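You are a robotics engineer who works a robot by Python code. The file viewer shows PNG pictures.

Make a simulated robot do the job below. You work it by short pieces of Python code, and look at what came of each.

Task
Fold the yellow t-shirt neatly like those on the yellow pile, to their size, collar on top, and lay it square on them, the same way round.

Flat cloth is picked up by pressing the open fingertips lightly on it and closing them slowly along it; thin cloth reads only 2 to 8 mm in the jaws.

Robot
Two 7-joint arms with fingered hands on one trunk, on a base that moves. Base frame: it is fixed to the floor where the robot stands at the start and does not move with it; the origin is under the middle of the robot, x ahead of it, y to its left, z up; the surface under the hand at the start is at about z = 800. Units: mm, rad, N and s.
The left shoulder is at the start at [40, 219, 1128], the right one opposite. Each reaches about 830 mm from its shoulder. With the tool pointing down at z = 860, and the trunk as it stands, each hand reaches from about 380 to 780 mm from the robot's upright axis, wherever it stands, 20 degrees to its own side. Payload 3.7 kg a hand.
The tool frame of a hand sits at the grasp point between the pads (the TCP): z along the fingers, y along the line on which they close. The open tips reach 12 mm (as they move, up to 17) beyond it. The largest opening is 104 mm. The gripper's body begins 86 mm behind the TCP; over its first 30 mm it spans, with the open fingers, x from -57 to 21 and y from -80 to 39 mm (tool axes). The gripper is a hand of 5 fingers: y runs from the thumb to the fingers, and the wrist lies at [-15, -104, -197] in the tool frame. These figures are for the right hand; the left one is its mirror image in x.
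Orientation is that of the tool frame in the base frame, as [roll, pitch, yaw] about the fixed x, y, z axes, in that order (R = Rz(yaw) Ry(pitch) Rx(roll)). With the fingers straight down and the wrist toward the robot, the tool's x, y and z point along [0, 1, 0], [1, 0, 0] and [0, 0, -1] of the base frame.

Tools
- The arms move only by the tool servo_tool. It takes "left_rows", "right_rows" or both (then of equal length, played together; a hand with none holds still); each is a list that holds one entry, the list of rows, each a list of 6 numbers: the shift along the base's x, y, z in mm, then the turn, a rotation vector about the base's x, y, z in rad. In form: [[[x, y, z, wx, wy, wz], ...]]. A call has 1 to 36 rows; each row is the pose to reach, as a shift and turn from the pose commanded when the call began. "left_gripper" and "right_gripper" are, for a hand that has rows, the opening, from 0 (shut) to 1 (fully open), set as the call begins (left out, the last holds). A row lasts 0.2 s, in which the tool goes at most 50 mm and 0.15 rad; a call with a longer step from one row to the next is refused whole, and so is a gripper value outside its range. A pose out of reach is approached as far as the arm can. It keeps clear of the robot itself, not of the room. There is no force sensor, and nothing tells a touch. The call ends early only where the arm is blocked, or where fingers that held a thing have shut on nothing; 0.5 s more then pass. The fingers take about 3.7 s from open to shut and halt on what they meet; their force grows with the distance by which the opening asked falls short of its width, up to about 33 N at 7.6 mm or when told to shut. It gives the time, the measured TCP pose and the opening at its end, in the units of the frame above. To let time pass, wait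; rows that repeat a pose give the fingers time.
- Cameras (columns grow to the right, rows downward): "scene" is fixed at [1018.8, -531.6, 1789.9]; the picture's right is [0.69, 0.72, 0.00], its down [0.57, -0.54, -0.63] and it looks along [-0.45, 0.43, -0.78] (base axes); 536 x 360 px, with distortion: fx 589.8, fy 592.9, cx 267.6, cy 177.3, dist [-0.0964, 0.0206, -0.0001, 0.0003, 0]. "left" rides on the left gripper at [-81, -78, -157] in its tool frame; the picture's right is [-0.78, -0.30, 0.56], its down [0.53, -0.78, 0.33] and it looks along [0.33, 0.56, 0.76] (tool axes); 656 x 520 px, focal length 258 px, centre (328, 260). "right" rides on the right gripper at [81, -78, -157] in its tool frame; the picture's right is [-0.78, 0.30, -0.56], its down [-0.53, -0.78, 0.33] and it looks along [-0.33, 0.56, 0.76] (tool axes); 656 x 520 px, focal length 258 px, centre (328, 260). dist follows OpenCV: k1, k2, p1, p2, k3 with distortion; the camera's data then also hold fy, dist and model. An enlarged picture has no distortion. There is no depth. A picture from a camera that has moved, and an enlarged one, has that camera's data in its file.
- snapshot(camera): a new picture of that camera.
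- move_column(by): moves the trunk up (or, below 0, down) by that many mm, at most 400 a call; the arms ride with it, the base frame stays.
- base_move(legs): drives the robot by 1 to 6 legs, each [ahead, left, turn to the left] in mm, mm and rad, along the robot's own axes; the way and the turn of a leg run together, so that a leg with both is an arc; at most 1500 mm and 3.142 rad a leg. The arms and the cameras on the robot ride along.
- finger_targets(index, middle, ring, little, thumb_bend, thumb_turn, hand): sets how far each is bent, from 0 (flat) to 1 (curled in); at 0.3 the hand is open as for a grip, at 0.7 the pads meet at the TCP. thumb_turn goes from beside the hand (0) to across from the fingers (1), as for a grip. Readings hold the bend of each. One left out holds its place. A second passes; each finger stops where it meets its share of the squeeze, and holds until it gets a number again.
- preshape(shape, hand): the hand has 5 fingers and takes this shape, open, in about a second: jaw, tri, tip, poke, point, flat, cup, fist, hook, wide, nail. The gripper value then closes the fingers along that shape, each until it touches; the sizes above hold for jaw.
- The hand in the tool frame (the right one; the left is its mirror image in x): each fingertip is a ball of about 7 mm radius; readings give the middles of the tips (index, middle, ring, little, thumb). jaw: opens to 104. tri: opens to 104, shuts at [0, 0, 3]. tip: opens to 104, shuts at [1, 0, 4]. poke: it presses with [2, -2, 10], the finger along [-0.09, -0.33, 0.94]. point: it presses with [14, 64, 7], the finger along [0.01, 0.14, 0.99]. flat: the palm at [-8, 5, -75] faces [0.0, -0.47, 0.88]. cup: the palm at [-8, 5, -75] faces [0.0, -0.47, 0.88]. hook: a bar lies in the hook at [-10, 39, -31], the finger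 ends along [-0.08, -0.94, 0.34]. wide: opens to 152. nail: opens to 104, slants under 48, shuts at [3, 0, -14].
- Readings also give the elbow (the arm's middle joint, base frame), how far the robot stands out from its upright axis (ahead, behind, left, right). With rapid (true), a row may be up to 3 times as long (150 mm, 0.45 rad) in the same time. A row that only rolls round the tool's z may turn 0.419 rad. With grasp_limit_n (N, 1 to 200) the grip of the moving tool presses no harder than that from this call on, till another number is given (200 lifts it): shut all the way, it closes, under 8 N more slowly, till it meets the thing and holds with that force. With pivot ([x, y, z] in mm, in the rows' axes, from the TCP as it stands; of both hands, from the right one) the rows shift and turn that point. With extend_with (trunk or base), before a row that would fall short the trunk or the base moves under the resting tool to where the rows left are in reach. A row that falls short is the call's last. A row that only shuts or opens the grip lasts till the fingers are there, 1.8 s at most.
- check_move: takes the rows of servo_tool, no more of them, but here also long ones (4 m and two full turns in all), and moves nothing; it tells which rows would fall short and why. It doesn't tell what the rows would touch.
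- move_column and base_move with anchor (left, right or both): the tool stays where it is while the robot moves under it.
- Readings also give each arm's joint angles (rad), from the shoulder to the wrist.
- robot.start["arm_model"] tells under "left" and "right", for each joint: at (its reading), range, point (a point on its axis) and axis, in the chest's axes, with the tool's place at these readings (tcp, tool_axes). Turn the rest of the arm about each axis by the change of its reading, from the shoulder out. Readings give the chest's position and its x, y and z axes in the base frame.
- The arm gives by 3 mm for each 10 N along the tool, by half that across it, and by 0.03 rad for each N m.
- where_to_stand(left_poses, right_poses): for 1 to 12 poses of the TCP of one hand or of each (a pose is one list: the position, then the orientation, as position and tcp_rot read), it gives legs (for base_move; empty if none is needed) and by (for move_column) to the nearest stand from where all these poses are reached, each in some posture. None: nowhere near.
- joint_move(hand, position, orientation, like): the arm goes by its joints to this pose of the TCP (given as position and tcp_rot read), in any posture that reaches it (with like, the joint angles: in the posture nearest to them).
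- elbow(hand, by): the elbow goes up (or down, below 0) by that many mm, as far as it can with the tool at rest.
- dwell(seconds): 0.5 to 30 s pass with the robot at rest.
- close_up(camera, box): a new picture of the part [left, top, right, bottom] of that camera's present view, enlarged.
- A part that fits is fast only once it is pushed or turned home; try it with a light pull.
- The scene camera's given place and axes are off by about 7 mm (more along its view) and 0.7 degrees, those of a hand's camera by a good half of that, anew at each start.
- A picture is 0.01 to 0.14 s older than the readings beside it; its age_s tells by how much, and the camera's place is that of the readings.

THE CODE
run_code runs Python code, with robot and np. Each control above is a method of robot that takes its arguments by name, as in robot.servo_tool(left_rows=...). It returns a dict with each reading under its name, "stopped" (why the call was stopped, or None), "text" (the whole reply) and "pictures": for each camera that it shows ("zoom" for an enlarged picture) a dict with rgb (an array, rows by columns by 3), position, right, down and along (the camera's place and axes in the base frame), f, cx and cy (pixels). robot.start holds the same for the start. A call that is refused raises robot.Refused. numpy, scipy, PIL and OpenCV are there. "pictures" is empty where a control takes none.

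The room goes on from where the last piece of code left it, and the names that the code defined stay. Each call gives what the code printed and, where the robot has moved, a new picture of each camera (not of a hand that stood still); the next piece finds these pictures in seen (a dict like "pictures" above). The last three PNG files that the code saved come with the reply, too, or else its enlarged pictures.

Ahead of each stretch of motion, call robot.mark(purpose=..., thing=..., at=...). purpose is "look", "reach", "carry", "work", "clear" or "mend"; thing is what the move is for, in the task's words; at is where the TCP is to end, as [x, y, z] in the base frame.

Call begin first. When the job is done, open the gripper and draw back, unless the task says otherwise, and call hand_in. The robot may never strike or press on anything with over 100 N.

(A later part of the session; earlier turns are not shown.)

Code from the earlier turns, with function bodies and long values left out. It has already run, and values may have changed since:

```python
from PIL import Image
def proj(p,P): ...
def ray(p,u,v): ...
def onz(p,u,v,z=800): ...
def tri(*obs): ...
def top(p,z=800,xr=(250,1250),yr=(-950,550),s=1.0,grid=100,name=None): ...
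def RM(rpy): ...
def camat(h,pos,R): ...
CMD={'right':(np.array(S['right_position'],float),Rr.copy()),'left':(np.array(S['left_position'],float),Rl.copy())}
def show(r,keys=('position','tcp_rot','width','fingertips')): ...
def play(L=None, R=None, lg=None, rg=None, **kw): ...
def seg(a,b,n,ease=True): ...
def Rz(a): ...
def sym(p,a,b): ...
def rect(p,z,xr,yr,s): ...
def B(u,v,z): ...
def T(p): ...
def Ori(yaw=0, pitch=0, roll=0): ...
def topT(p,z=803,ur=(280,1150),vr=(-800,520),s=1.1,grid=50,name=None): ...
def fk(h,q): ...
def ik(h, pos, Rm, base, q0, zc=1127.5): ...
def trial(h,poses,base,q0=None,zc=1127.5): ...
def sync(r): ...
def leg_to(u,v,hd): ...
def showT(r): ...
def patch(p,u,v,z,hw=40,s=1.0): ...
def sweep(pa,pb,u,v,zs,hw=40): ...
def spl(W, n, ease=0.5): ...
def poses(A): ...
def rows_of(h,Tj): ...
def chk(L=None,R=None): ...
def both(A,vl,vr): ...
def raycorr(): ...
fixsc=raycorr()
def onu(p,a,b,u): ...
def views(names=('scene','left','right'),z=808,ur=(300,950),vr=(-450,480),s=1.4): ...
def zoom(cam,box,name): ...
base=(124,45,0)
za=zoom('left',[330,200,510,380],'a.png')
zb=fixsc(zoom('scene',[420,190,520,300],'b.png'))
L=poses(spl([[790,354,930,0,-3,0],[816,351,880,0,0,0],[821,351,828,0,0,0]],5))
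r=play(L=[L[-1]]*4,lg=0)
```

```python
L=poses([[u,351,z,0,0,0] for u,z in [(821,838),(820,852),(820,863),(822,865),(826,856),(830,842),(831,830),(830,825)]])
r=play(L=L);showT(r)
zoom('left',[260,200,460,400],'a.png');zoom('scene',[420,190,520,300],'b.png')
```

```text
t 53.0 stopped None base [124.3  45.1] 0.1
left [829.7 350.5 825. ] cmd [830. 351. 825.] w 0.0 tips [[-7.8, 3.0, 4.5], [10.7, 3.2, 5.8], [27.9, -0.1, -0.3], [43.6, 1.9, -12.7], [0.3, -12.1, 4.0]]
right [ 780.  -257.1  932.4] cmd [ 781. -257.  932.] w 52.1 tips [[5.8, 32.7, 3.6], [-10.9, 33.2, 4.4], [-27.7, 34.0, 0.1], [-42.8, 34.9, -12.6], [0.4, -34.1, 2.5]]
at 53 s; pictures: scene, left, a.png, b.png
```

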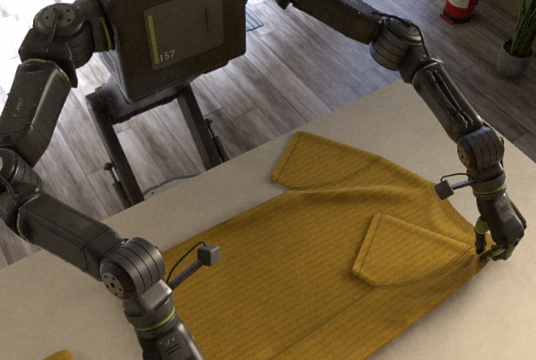

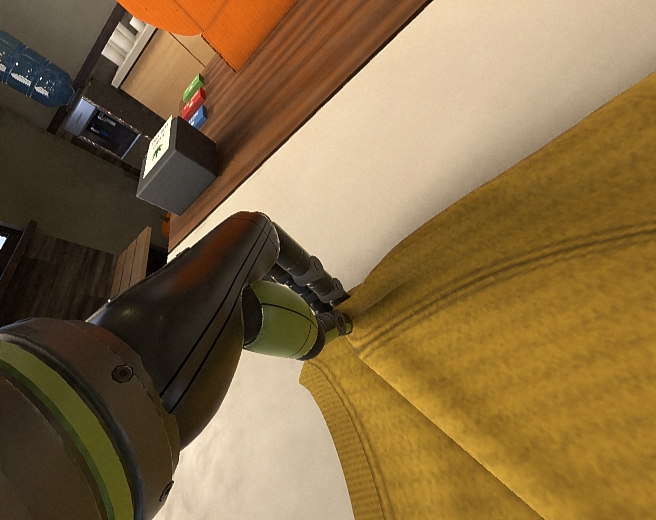

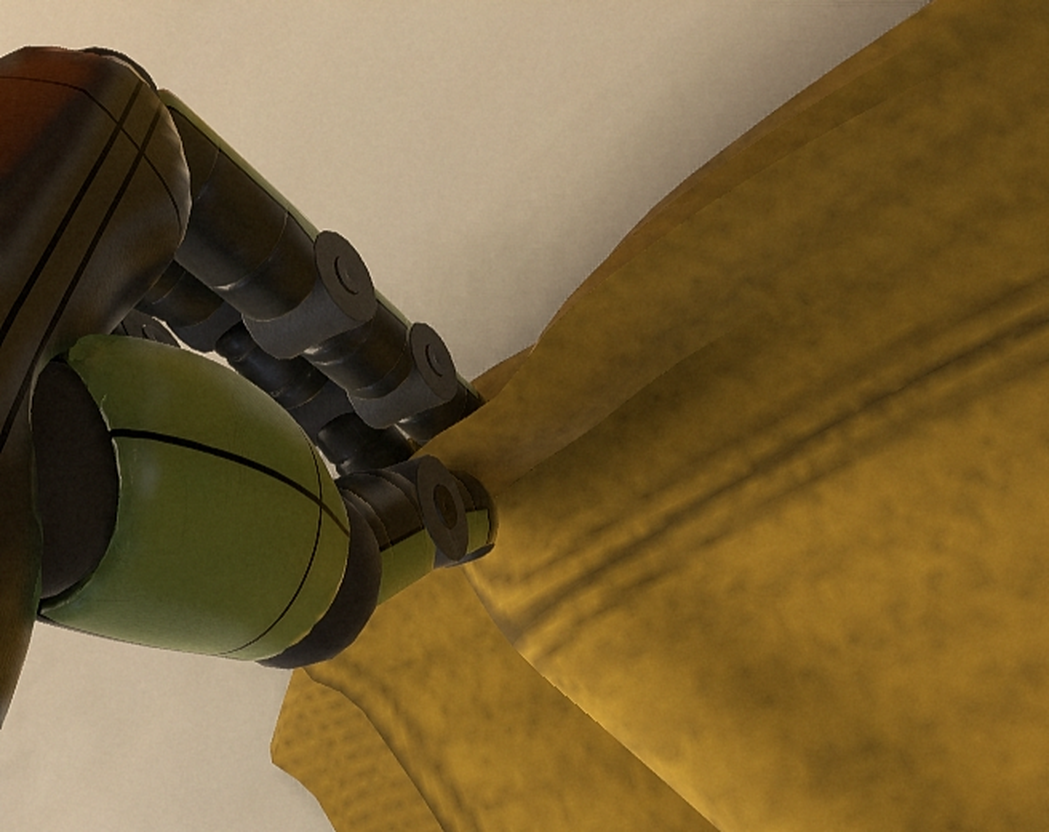

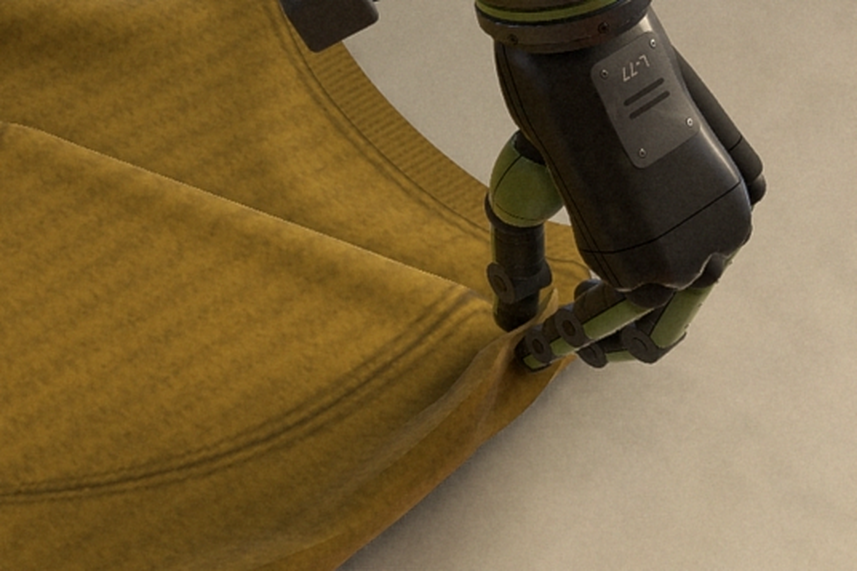

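```python
L=poses([[u,351,z,0,0,0] for u,z in [(833,824),(838,823),(845,822),(853,822),(861,822),(869,823),(873,830),(868,850),(850,878),(820,905),(790,925)]])
if chk(L=L):
    r=play(L=L,lg=0.3);showT(r)
    za=zoom('left',[330,200,510,380],'a.png');zb=fixsc(zoom('scene',[420,190,520,300],'b.png'))
    V8=views(('left',),ur=(600,950),vr=(50,480),s=2.2)
```

```text
left hand would fall short: row 6, 7 (row 6: the arm is stretched; short by 5.0 mm and 0.0 rad; another posture of the arm reaches the last pose; with extend_with the robot looks for a place from which the rows are in reach)
left fingertips at the last pose, as now bent (base frame): [[841.0, 198.0, 921.0], [845.0, 216.0, 919.0], [845.0, 233.0, 925.0], [849.0, 247.0, 937.0], [828.0, 207.0, 921.0]]
at 53 s; pictures: scene
```

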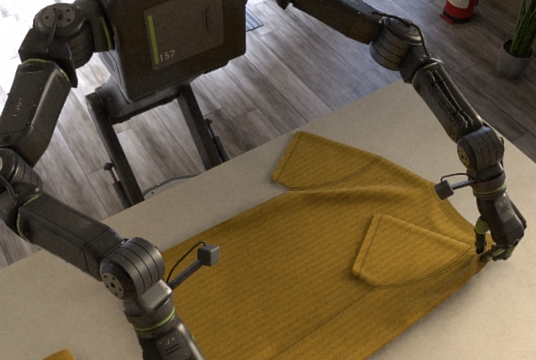

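```python
L=poses([[u,351,z,0,p,0] for u,z,p in [(833,824,1),(838,823,2),(845,823,4),(853,823,6),(861,823,8),(869,824,10),(872,832,11),(866,852,10),(850,878,7),(820,905,3),(790,925,0)]])
if chk(L=L):
    r=play(L=L,lg=0.3);showT(r)
    za=zoom('left',[330,200,510,380],'a.png');zb=fixsc(zoom('scene',[420,190,520,300],'b.png'))
    V8=views(('left',),ur=(600,950),vr=(50,480),s=2.2)
```

```text
every row is in reach
left fingertips at the last pose, as now bent (base frame): [[841.0, 198.0, 921.0], [845.0, 216.0, 919.0], [845.0, 233.0, 925.0], [849.0, 247.0, 937.0], [828.0, 207.0, 921.0]]
t 55.8 stopped None base [124.3  45.1] 0.1
left [790.  350.6 924.1] cmd [790. 351. 925.] w 32.5 tips [[-5.5, 23.6, 3.2], [11.3, 23.0, 3.3], [27.2, 23.6, 0.6], [42.7, 25.1, -13.1], [-0.3, -24.5, 3.4]]
right [ 780.6 -257.1  931.9] cmd [ 781. -257.  932.] w 52.1 tips [[5.8, 32.7, 3.6], [-10.9, 33.2, 4.4], [-27.7, 34.0, 0.1], [-42.8, 34.9, -12.6], [0.4, -34.1, 2.5]]
at 56 s; pictures: scene, left, a.png, b.png, v_left.png
```

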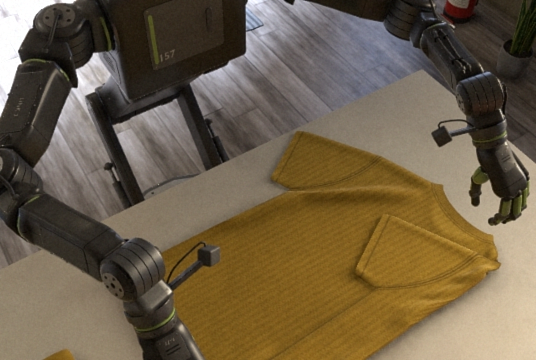

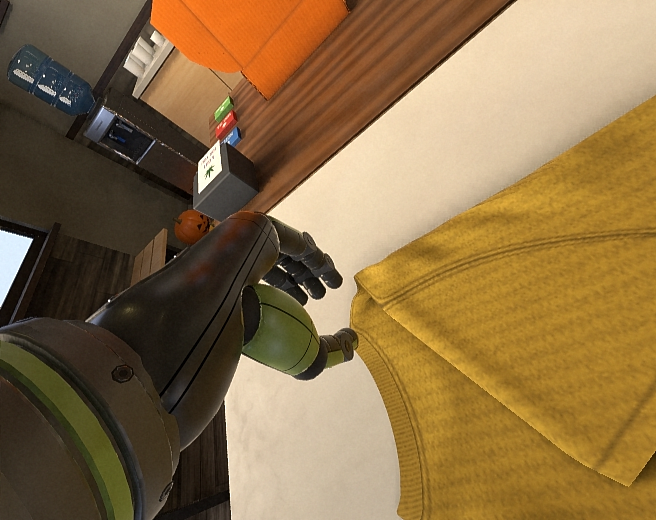

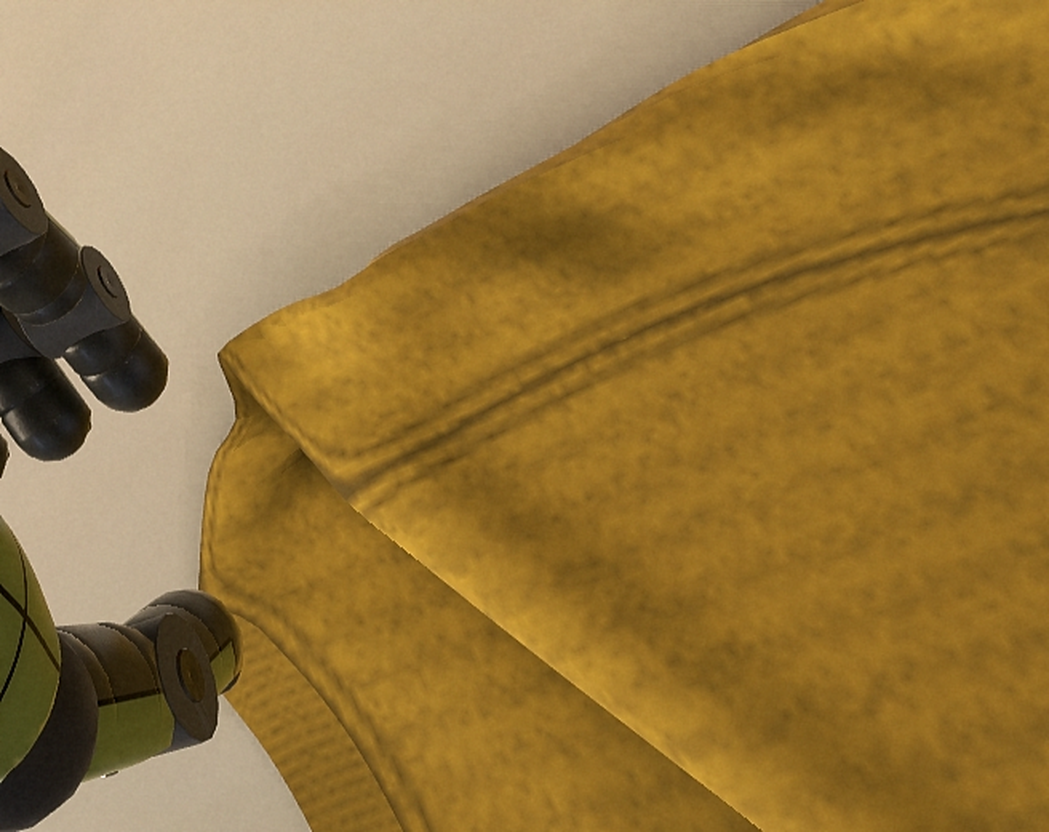

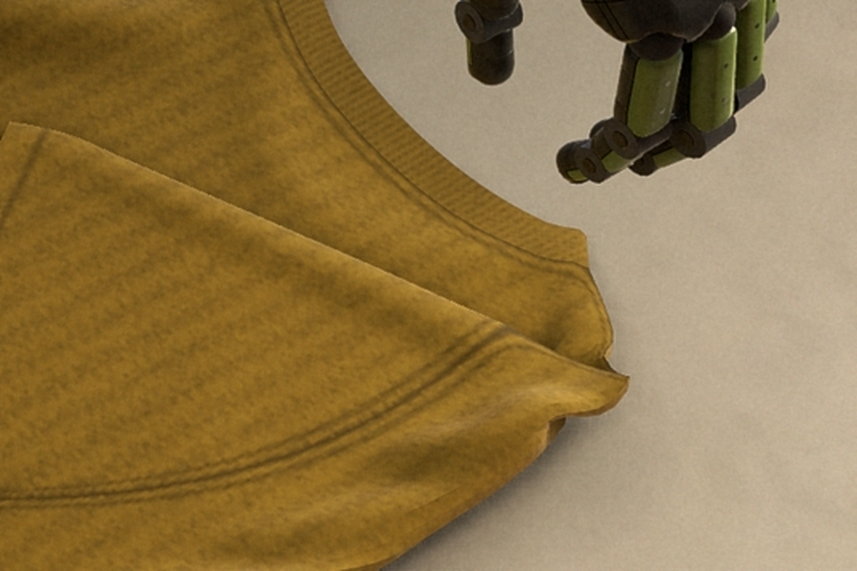

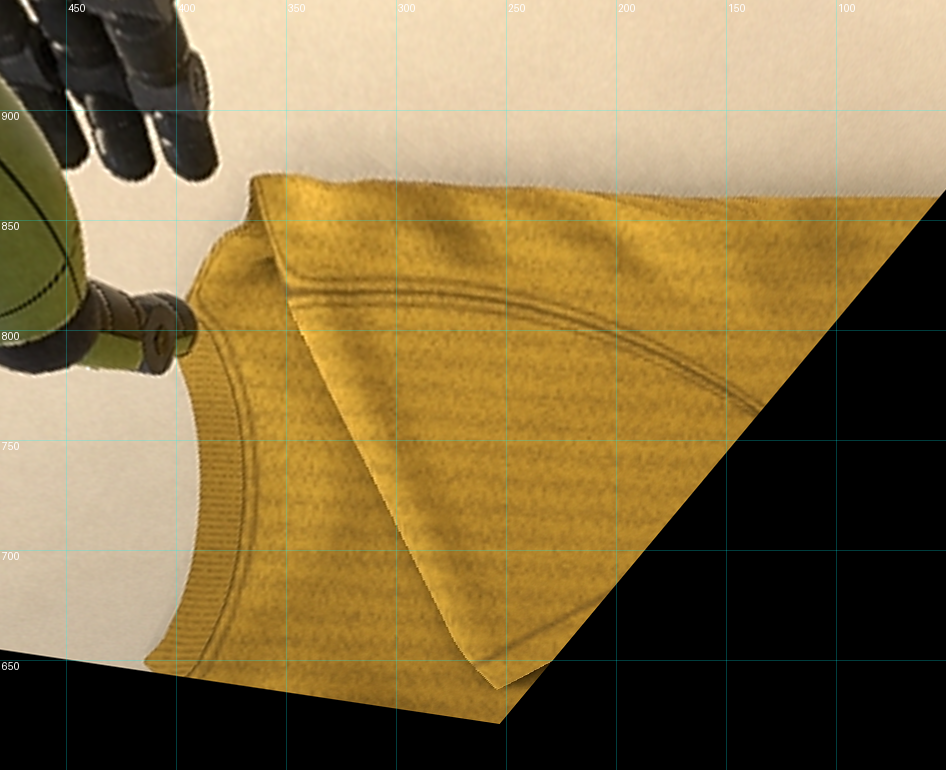

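```python
robot.mark(purpose='reach',thing='yellow t-shirt',at=B(392,226,860).tolist())
r=robot.base_move(legs=[leg_to(62,45,0)]);sync(r);showT(r)
pl,pr_=T(CMD['left'][0]),T(CMD['right'][0])
L=poses(spl([[*pl,0,0,0],[540,280,905,-8,0,0],[392,226,850,-15,0,0]],11))
R=poses(spl([[*pr_,0,-3,0],[600,-254,910,0,0,0],[502,-252,855,0,0,0]],11))
if chk(L,R):
    r=play(L=L,R=R,lg=0.42,rg=0.42);showT(r)
    V9=views(z=803)
```

```text
t 57.4 stopped None base [65.5 46.9] 0.4
left [726.7 350.  924.8] cmd [726.7 350.  924.8] w 32.5 tips [[-5.5, 23.6, 3.2], [11.3, 23.0, 3.3], [27.2, 23.6, 0.6], [42.7, 25.1, -13.1], [-0.3, -24.5, 3.4]]
right [ 716.7 -257.8  933.2] cmd [ 716.7 -257.8  933.2] w 52.1 tips [[5.8, 32.7, 3.6], [-10.9, 33.2, 4.4], [-27.7, 34.0, 0.1], [-42.8, 34.9, -12.6], [0.4, -34.1, 2.5]]
left hand would fall short: row 10, 11 (row 10: joint 4 at its end (1 is at the shoulder); short by 8.0 mm and 0.0 rad; the last pose is in reach with the trunk moved by 50.0 mm; with extend_with the robot looks for a place from which the rows are in reach)
left fingertips at the last pose, as now bent (base frame): [[445.0, 138.0, 846.0], [452.0, 154.0, 846.0], [459.0, 168.0, 850.0], [467.0, 181.0, 863.0], [405.0, 164.0, 847.0]]
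right fingertips at the last pose, as now bent (base frame): [[484.0, -337.0, 850.0], [481.0, -354.0, 850.0], [479.0, -371.0, 854.0], [477.0, -386.0, 866.0], [417.0, -331.0, 851.0]]
at 57 s; pictures: scene, right, left
```

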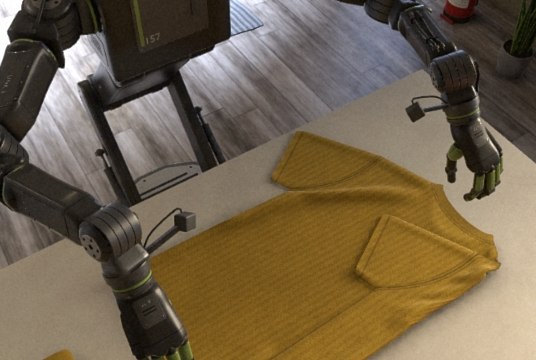

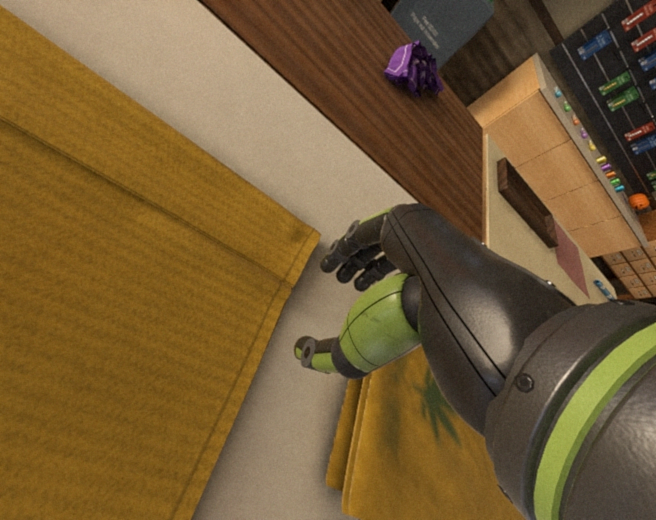

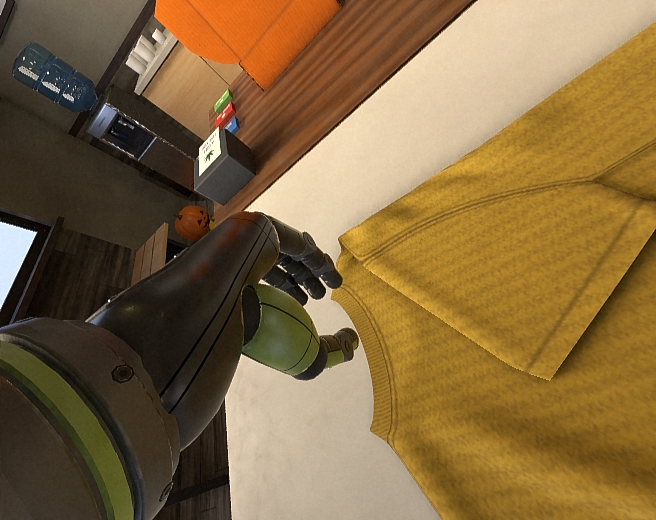

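```python
L=poses(spl([[*pl,0,0,0],[540,280,905,-25,0,0],[387,221,848,-45,0,0]],11))
R=poses(spl([[*pr_,0,-3,0],[600,-254,910,0,0,0],[502,-252,852,0,0,0]],11))
ext=poses([[387,221,812,-45,0,0],[450,221,900,-45,0,0],[586,221,950,-40,0,0],[700,221,900,-35,0,0],[775,221,825,-30,5,0]])
if chk(L=L+ext) and chk(L,R):
    r=play(L=L,R=R,lg=0.42,rg=0.42);showT(r)
    V9=views(z=803)
```

```text
every row is in reach
left fingertips at the last pose, as now bent (base frame): [[817.0, 61.0, 823.0], [828.0, 74.0, 823.0], [838.0, 87.0, 827.0], [848.0, 98.0, 840.0], [785.0, 96.0, 820.0]]
every row is in reach
left fingertips at the last pose, as now bent (base frame): [[429.0, 127.0, 844.0], [443.0, 137.0, 844.0], [456.0, 146.0, 848.0], [470.0, 153.0, 861.0], [407.0, 169.0, 845.0]]
right fingertips at the last pose, as now bent (base frame): [[484.0, -337.0, 847.0], [481.0, -354.0, 847.0], [479.0, -371.0, 851.0], [477.0, -386.0, 863.0], [417.0, -331.0, 848.0]]
t 60.7 stopped None base [65.7 47. ] 0.4
left [388.2 221.5 848.4] cmd [387. 221. 848.] w 42.8 tips [[-6.0, 28.9, 4.6], [10.9, 28.4, 3.9], [27.6, 29.4, 1.3], [43.0, 32.4, -12.6], [0.5, -30.0, 3.2]]
right [ 502.8 -252.2  851.4] cmd [ 502. -252.  852.] w 42.2 tips [[5.6, 28.9, 3.7], [-11.4, 28.1, 4.1], [-27.1, 30.0, 0.1], [-41.8, 30.7, -12.1], [-0.1, -30.6, 2.8]]
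at 61 s; pictures: scene, right, left, v_scene.png, v_left.png, v_right.png
```

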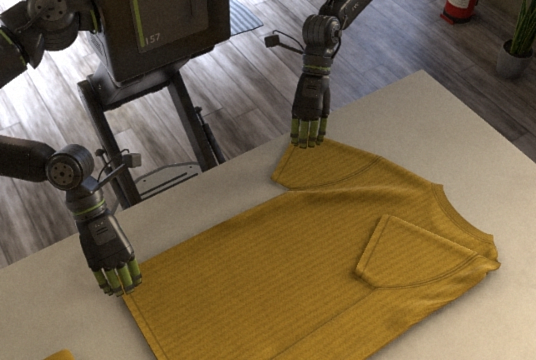

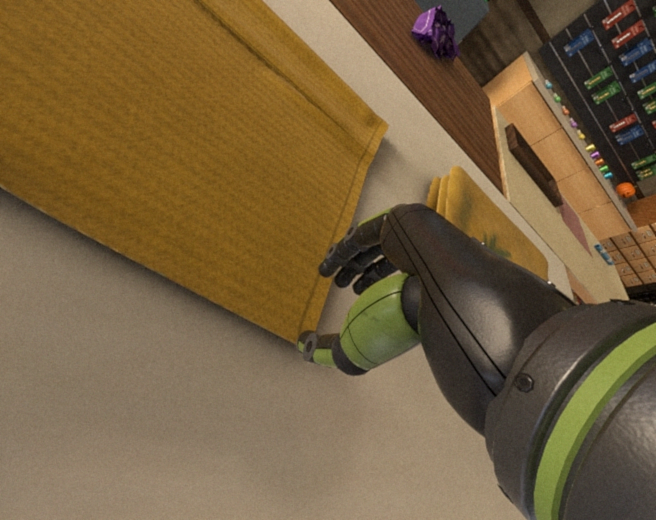

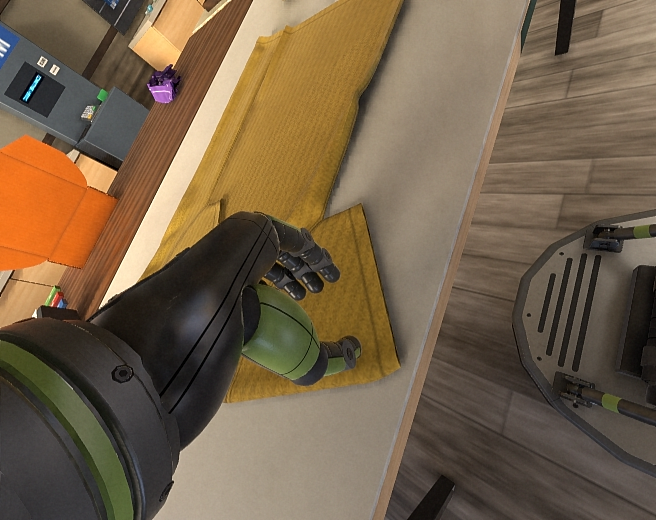

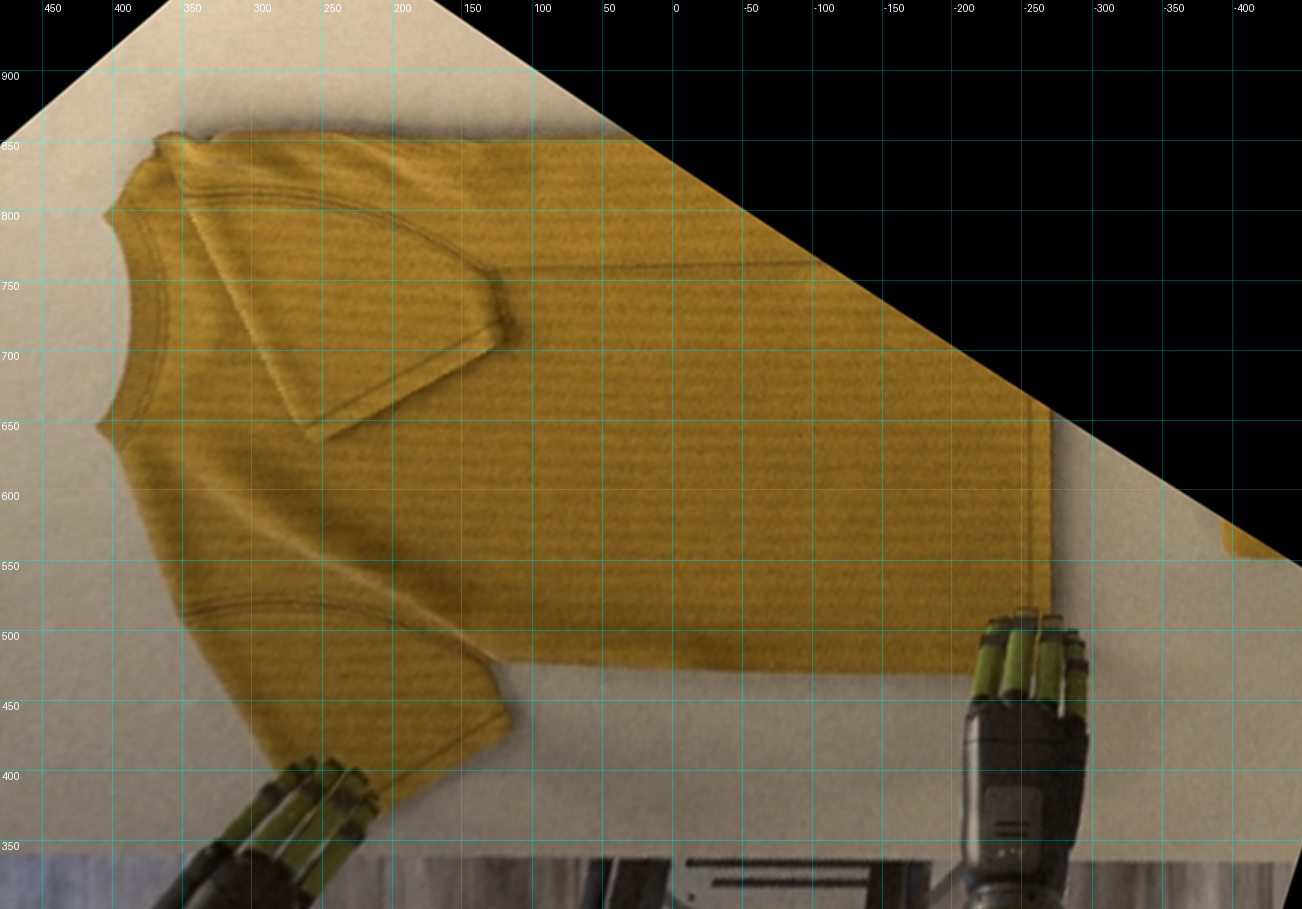

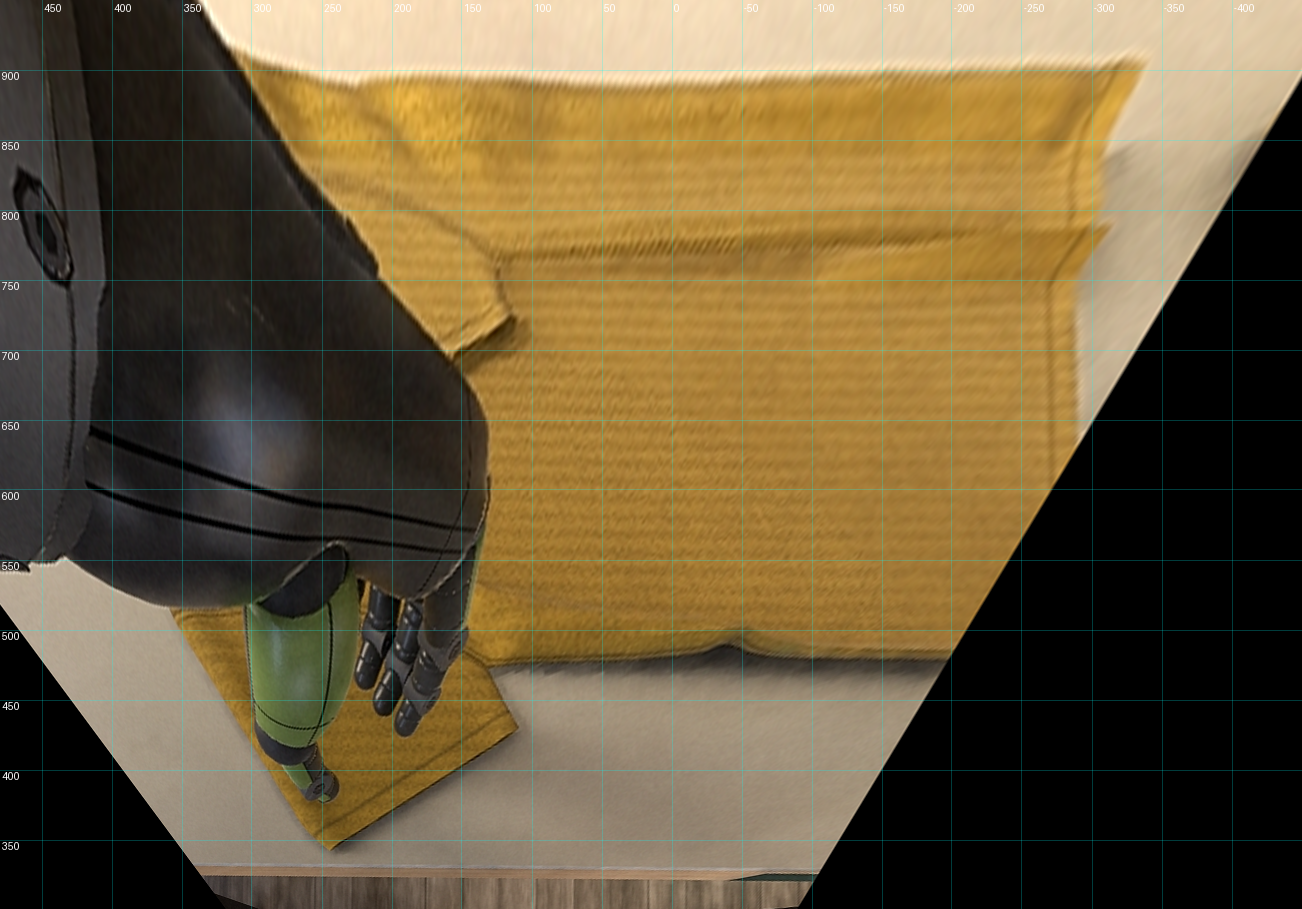

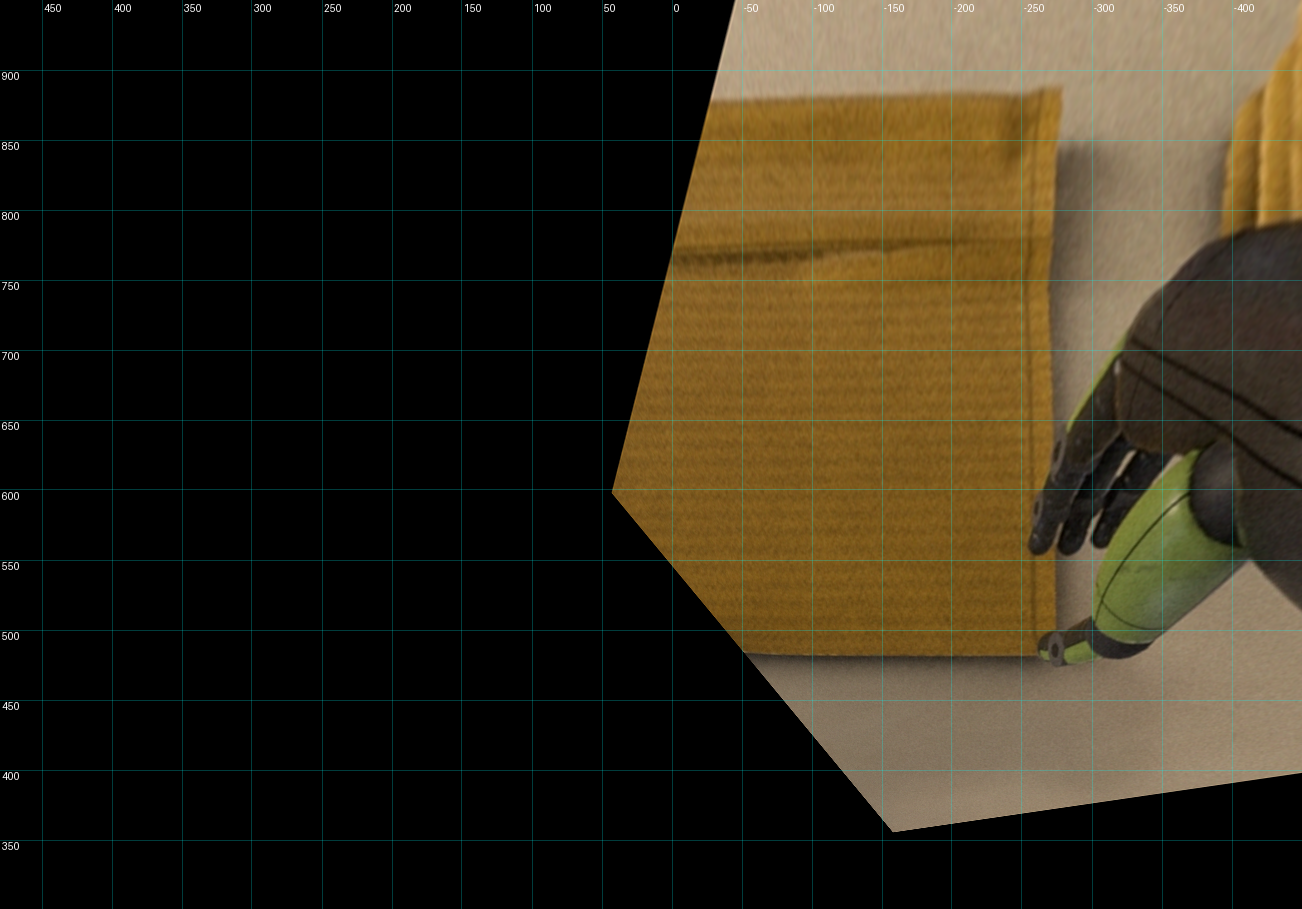

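```python
zoom('left',[470,0,656,150],'c.png')
robot.mark(purpose='reach',thing='yellow t-shirt',at=B(381,221,812).tolist())
L=poses([[u,221,z,-45,1.2,0] for u,z in [(384,836),(381,824),(381,816),(381,811.7)]])
R=poses([[u,-252,z,0,1.2,0] for u,z in [(507,838),(512,824),(512,815),(512,810)]])
r=play(L=L,R=R);showT(r)
zoom('left',[260,220,440,400],'a.png');zoom('right',[230,220,410,400],'b.png')
```

```text
t 62.0 stopped None base [65.7 47. ] 0.4
left [381.7 221.5 814.2] cmd [381.  221.  811.7] w 43.4 tips [[-6.0, 28.9, 4.6], [10.9, 28.4, 3.9], [27.6, 29.4, 1.3], [43.0, 32.4, -12.6], [0.5, -30.0, 3.2]]
right [ 512.8 -252.2  812.7] cmd [ 512. -252.  810.] w 42.2 tips [[5.6, 28.9, 3.7], [-11.4, 28.1, 4.1], [-27.1, 30.0, 0.1], [-41.8, 30.7, -12.1], [0.2, -28.5, 2.7]]
at 62 s; pictures: scene, right, left, c.png, a.png, b.png
```

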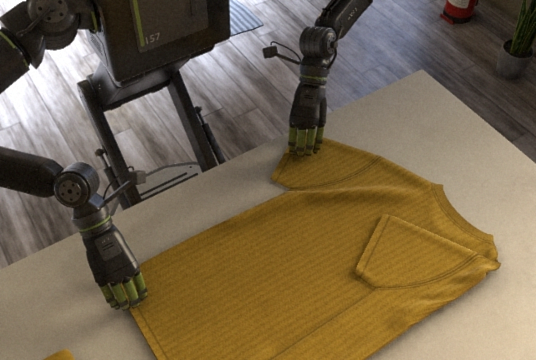

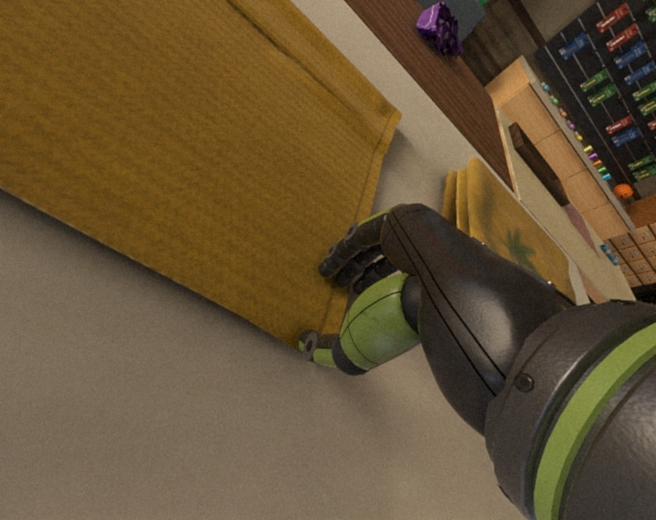

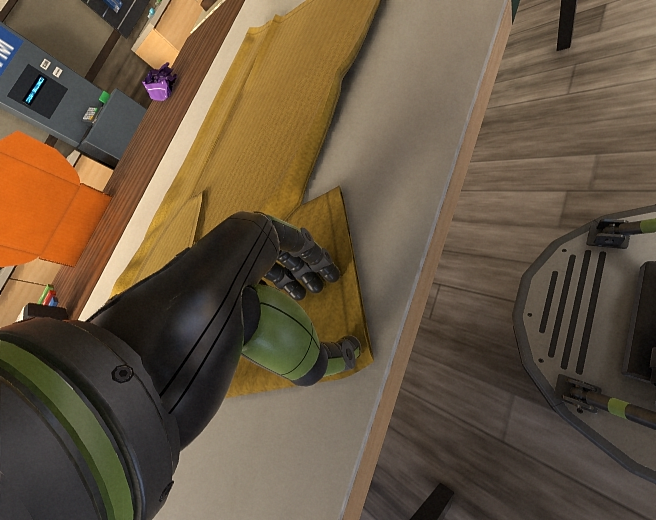

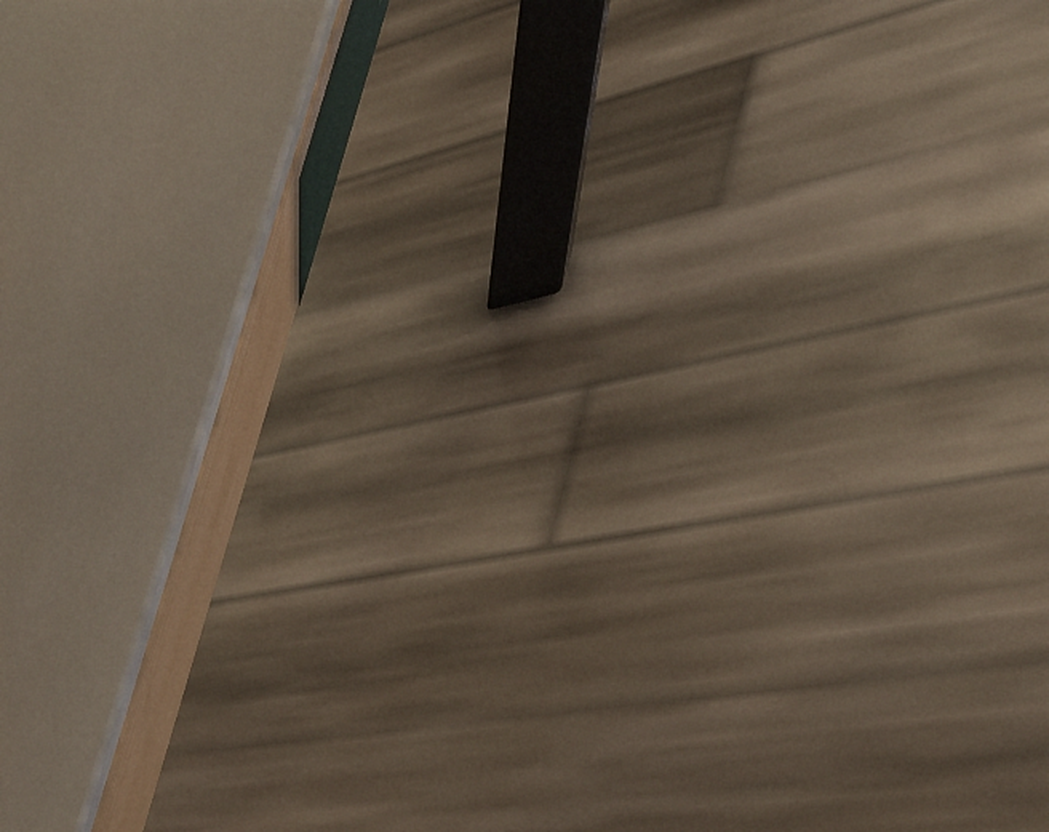

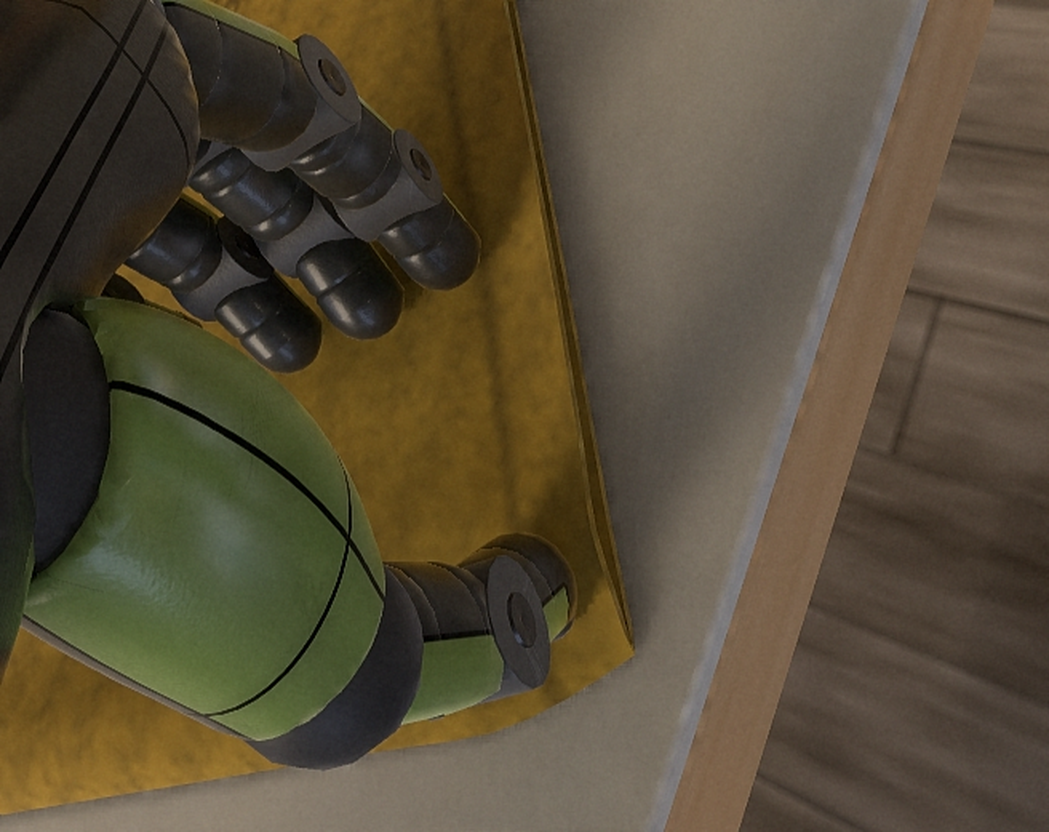

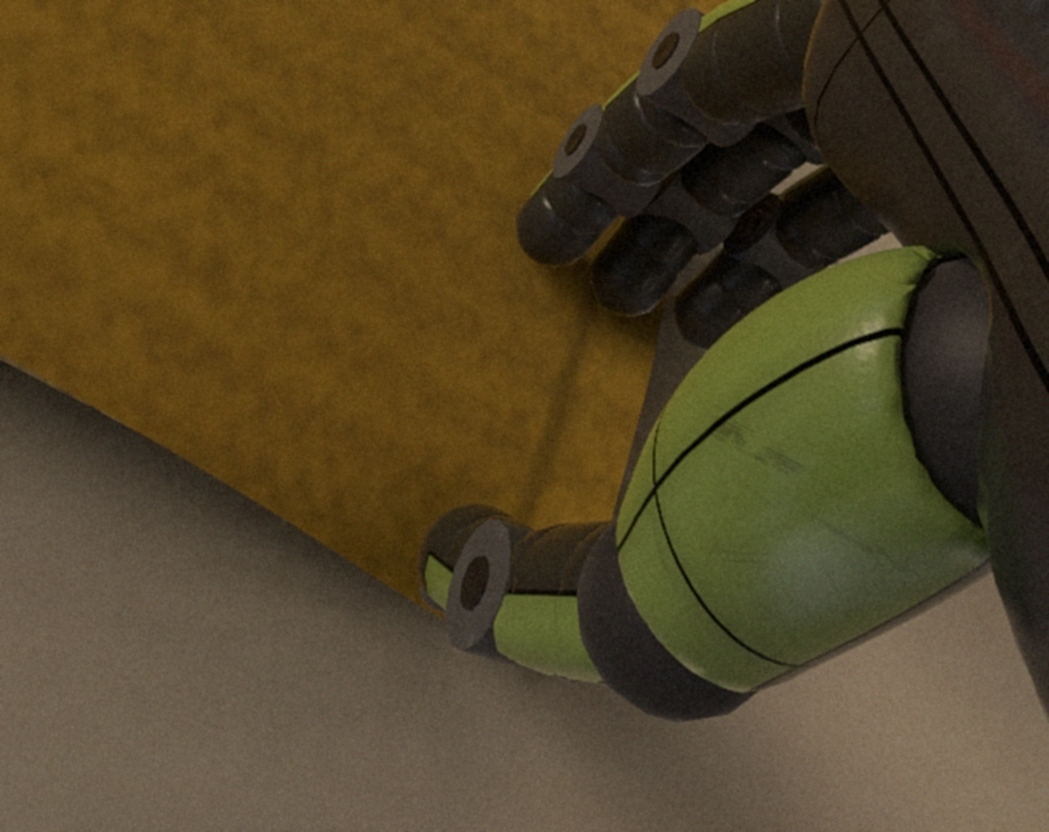

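```python
print('legs',T(onz(seen['left'],563,48,0)).round(),T(onz(seen['left'],446,487,0)).round())
robot.mark(purpose='work',thing='yellow t-shirt',at=B(386,216,812).tolist())
f=[0.1,0.25,0.4,0.55,0.7,0.85,1,1]
L=poses([[381+5*t,221-5*t,811.7,-45,1.2,0] for t in f]);R=poses([[512+16*t,-252,810.2,0,1.2,0] for t in f])
r=play(L=L,R=R,lg=0,rg=0);showT(r)
zoom('left',[260,220,440,400],'a.png');zoom('right',[230,220,410,400],'b.png');V10=views(('scene',),z=805)
```

```text
legs [  364. -1012.     0.] [381. 580.   0.]
t 64.1 stopped None base [65.7 46.9] 0.4
left [387.3 216.8 814.6] cmd [386.  216.  811.7] w 0.0 tips [[-6.2, 4.2, 4.6], [10.7, 3.7, 3.6], [27.0, 0.7, 0.2], [43.4, 2.1, -12.2], [-0.1, -10.5, 2.8]]
right [ 529.2 -252.4  812.4] cmd [ 528.  -252.   810.2] w 0.0 tips [[6.1, 1.2, 3.9], [-9.6, 2.7, 3.8], [-28.7, -1.1, 0.8], [-42.3, 1.6, -12.6], [0.6, -11.8, 2.7]]
at 65 s; pictures: scene, right, left, a.png, b.png, v_scene.png
```

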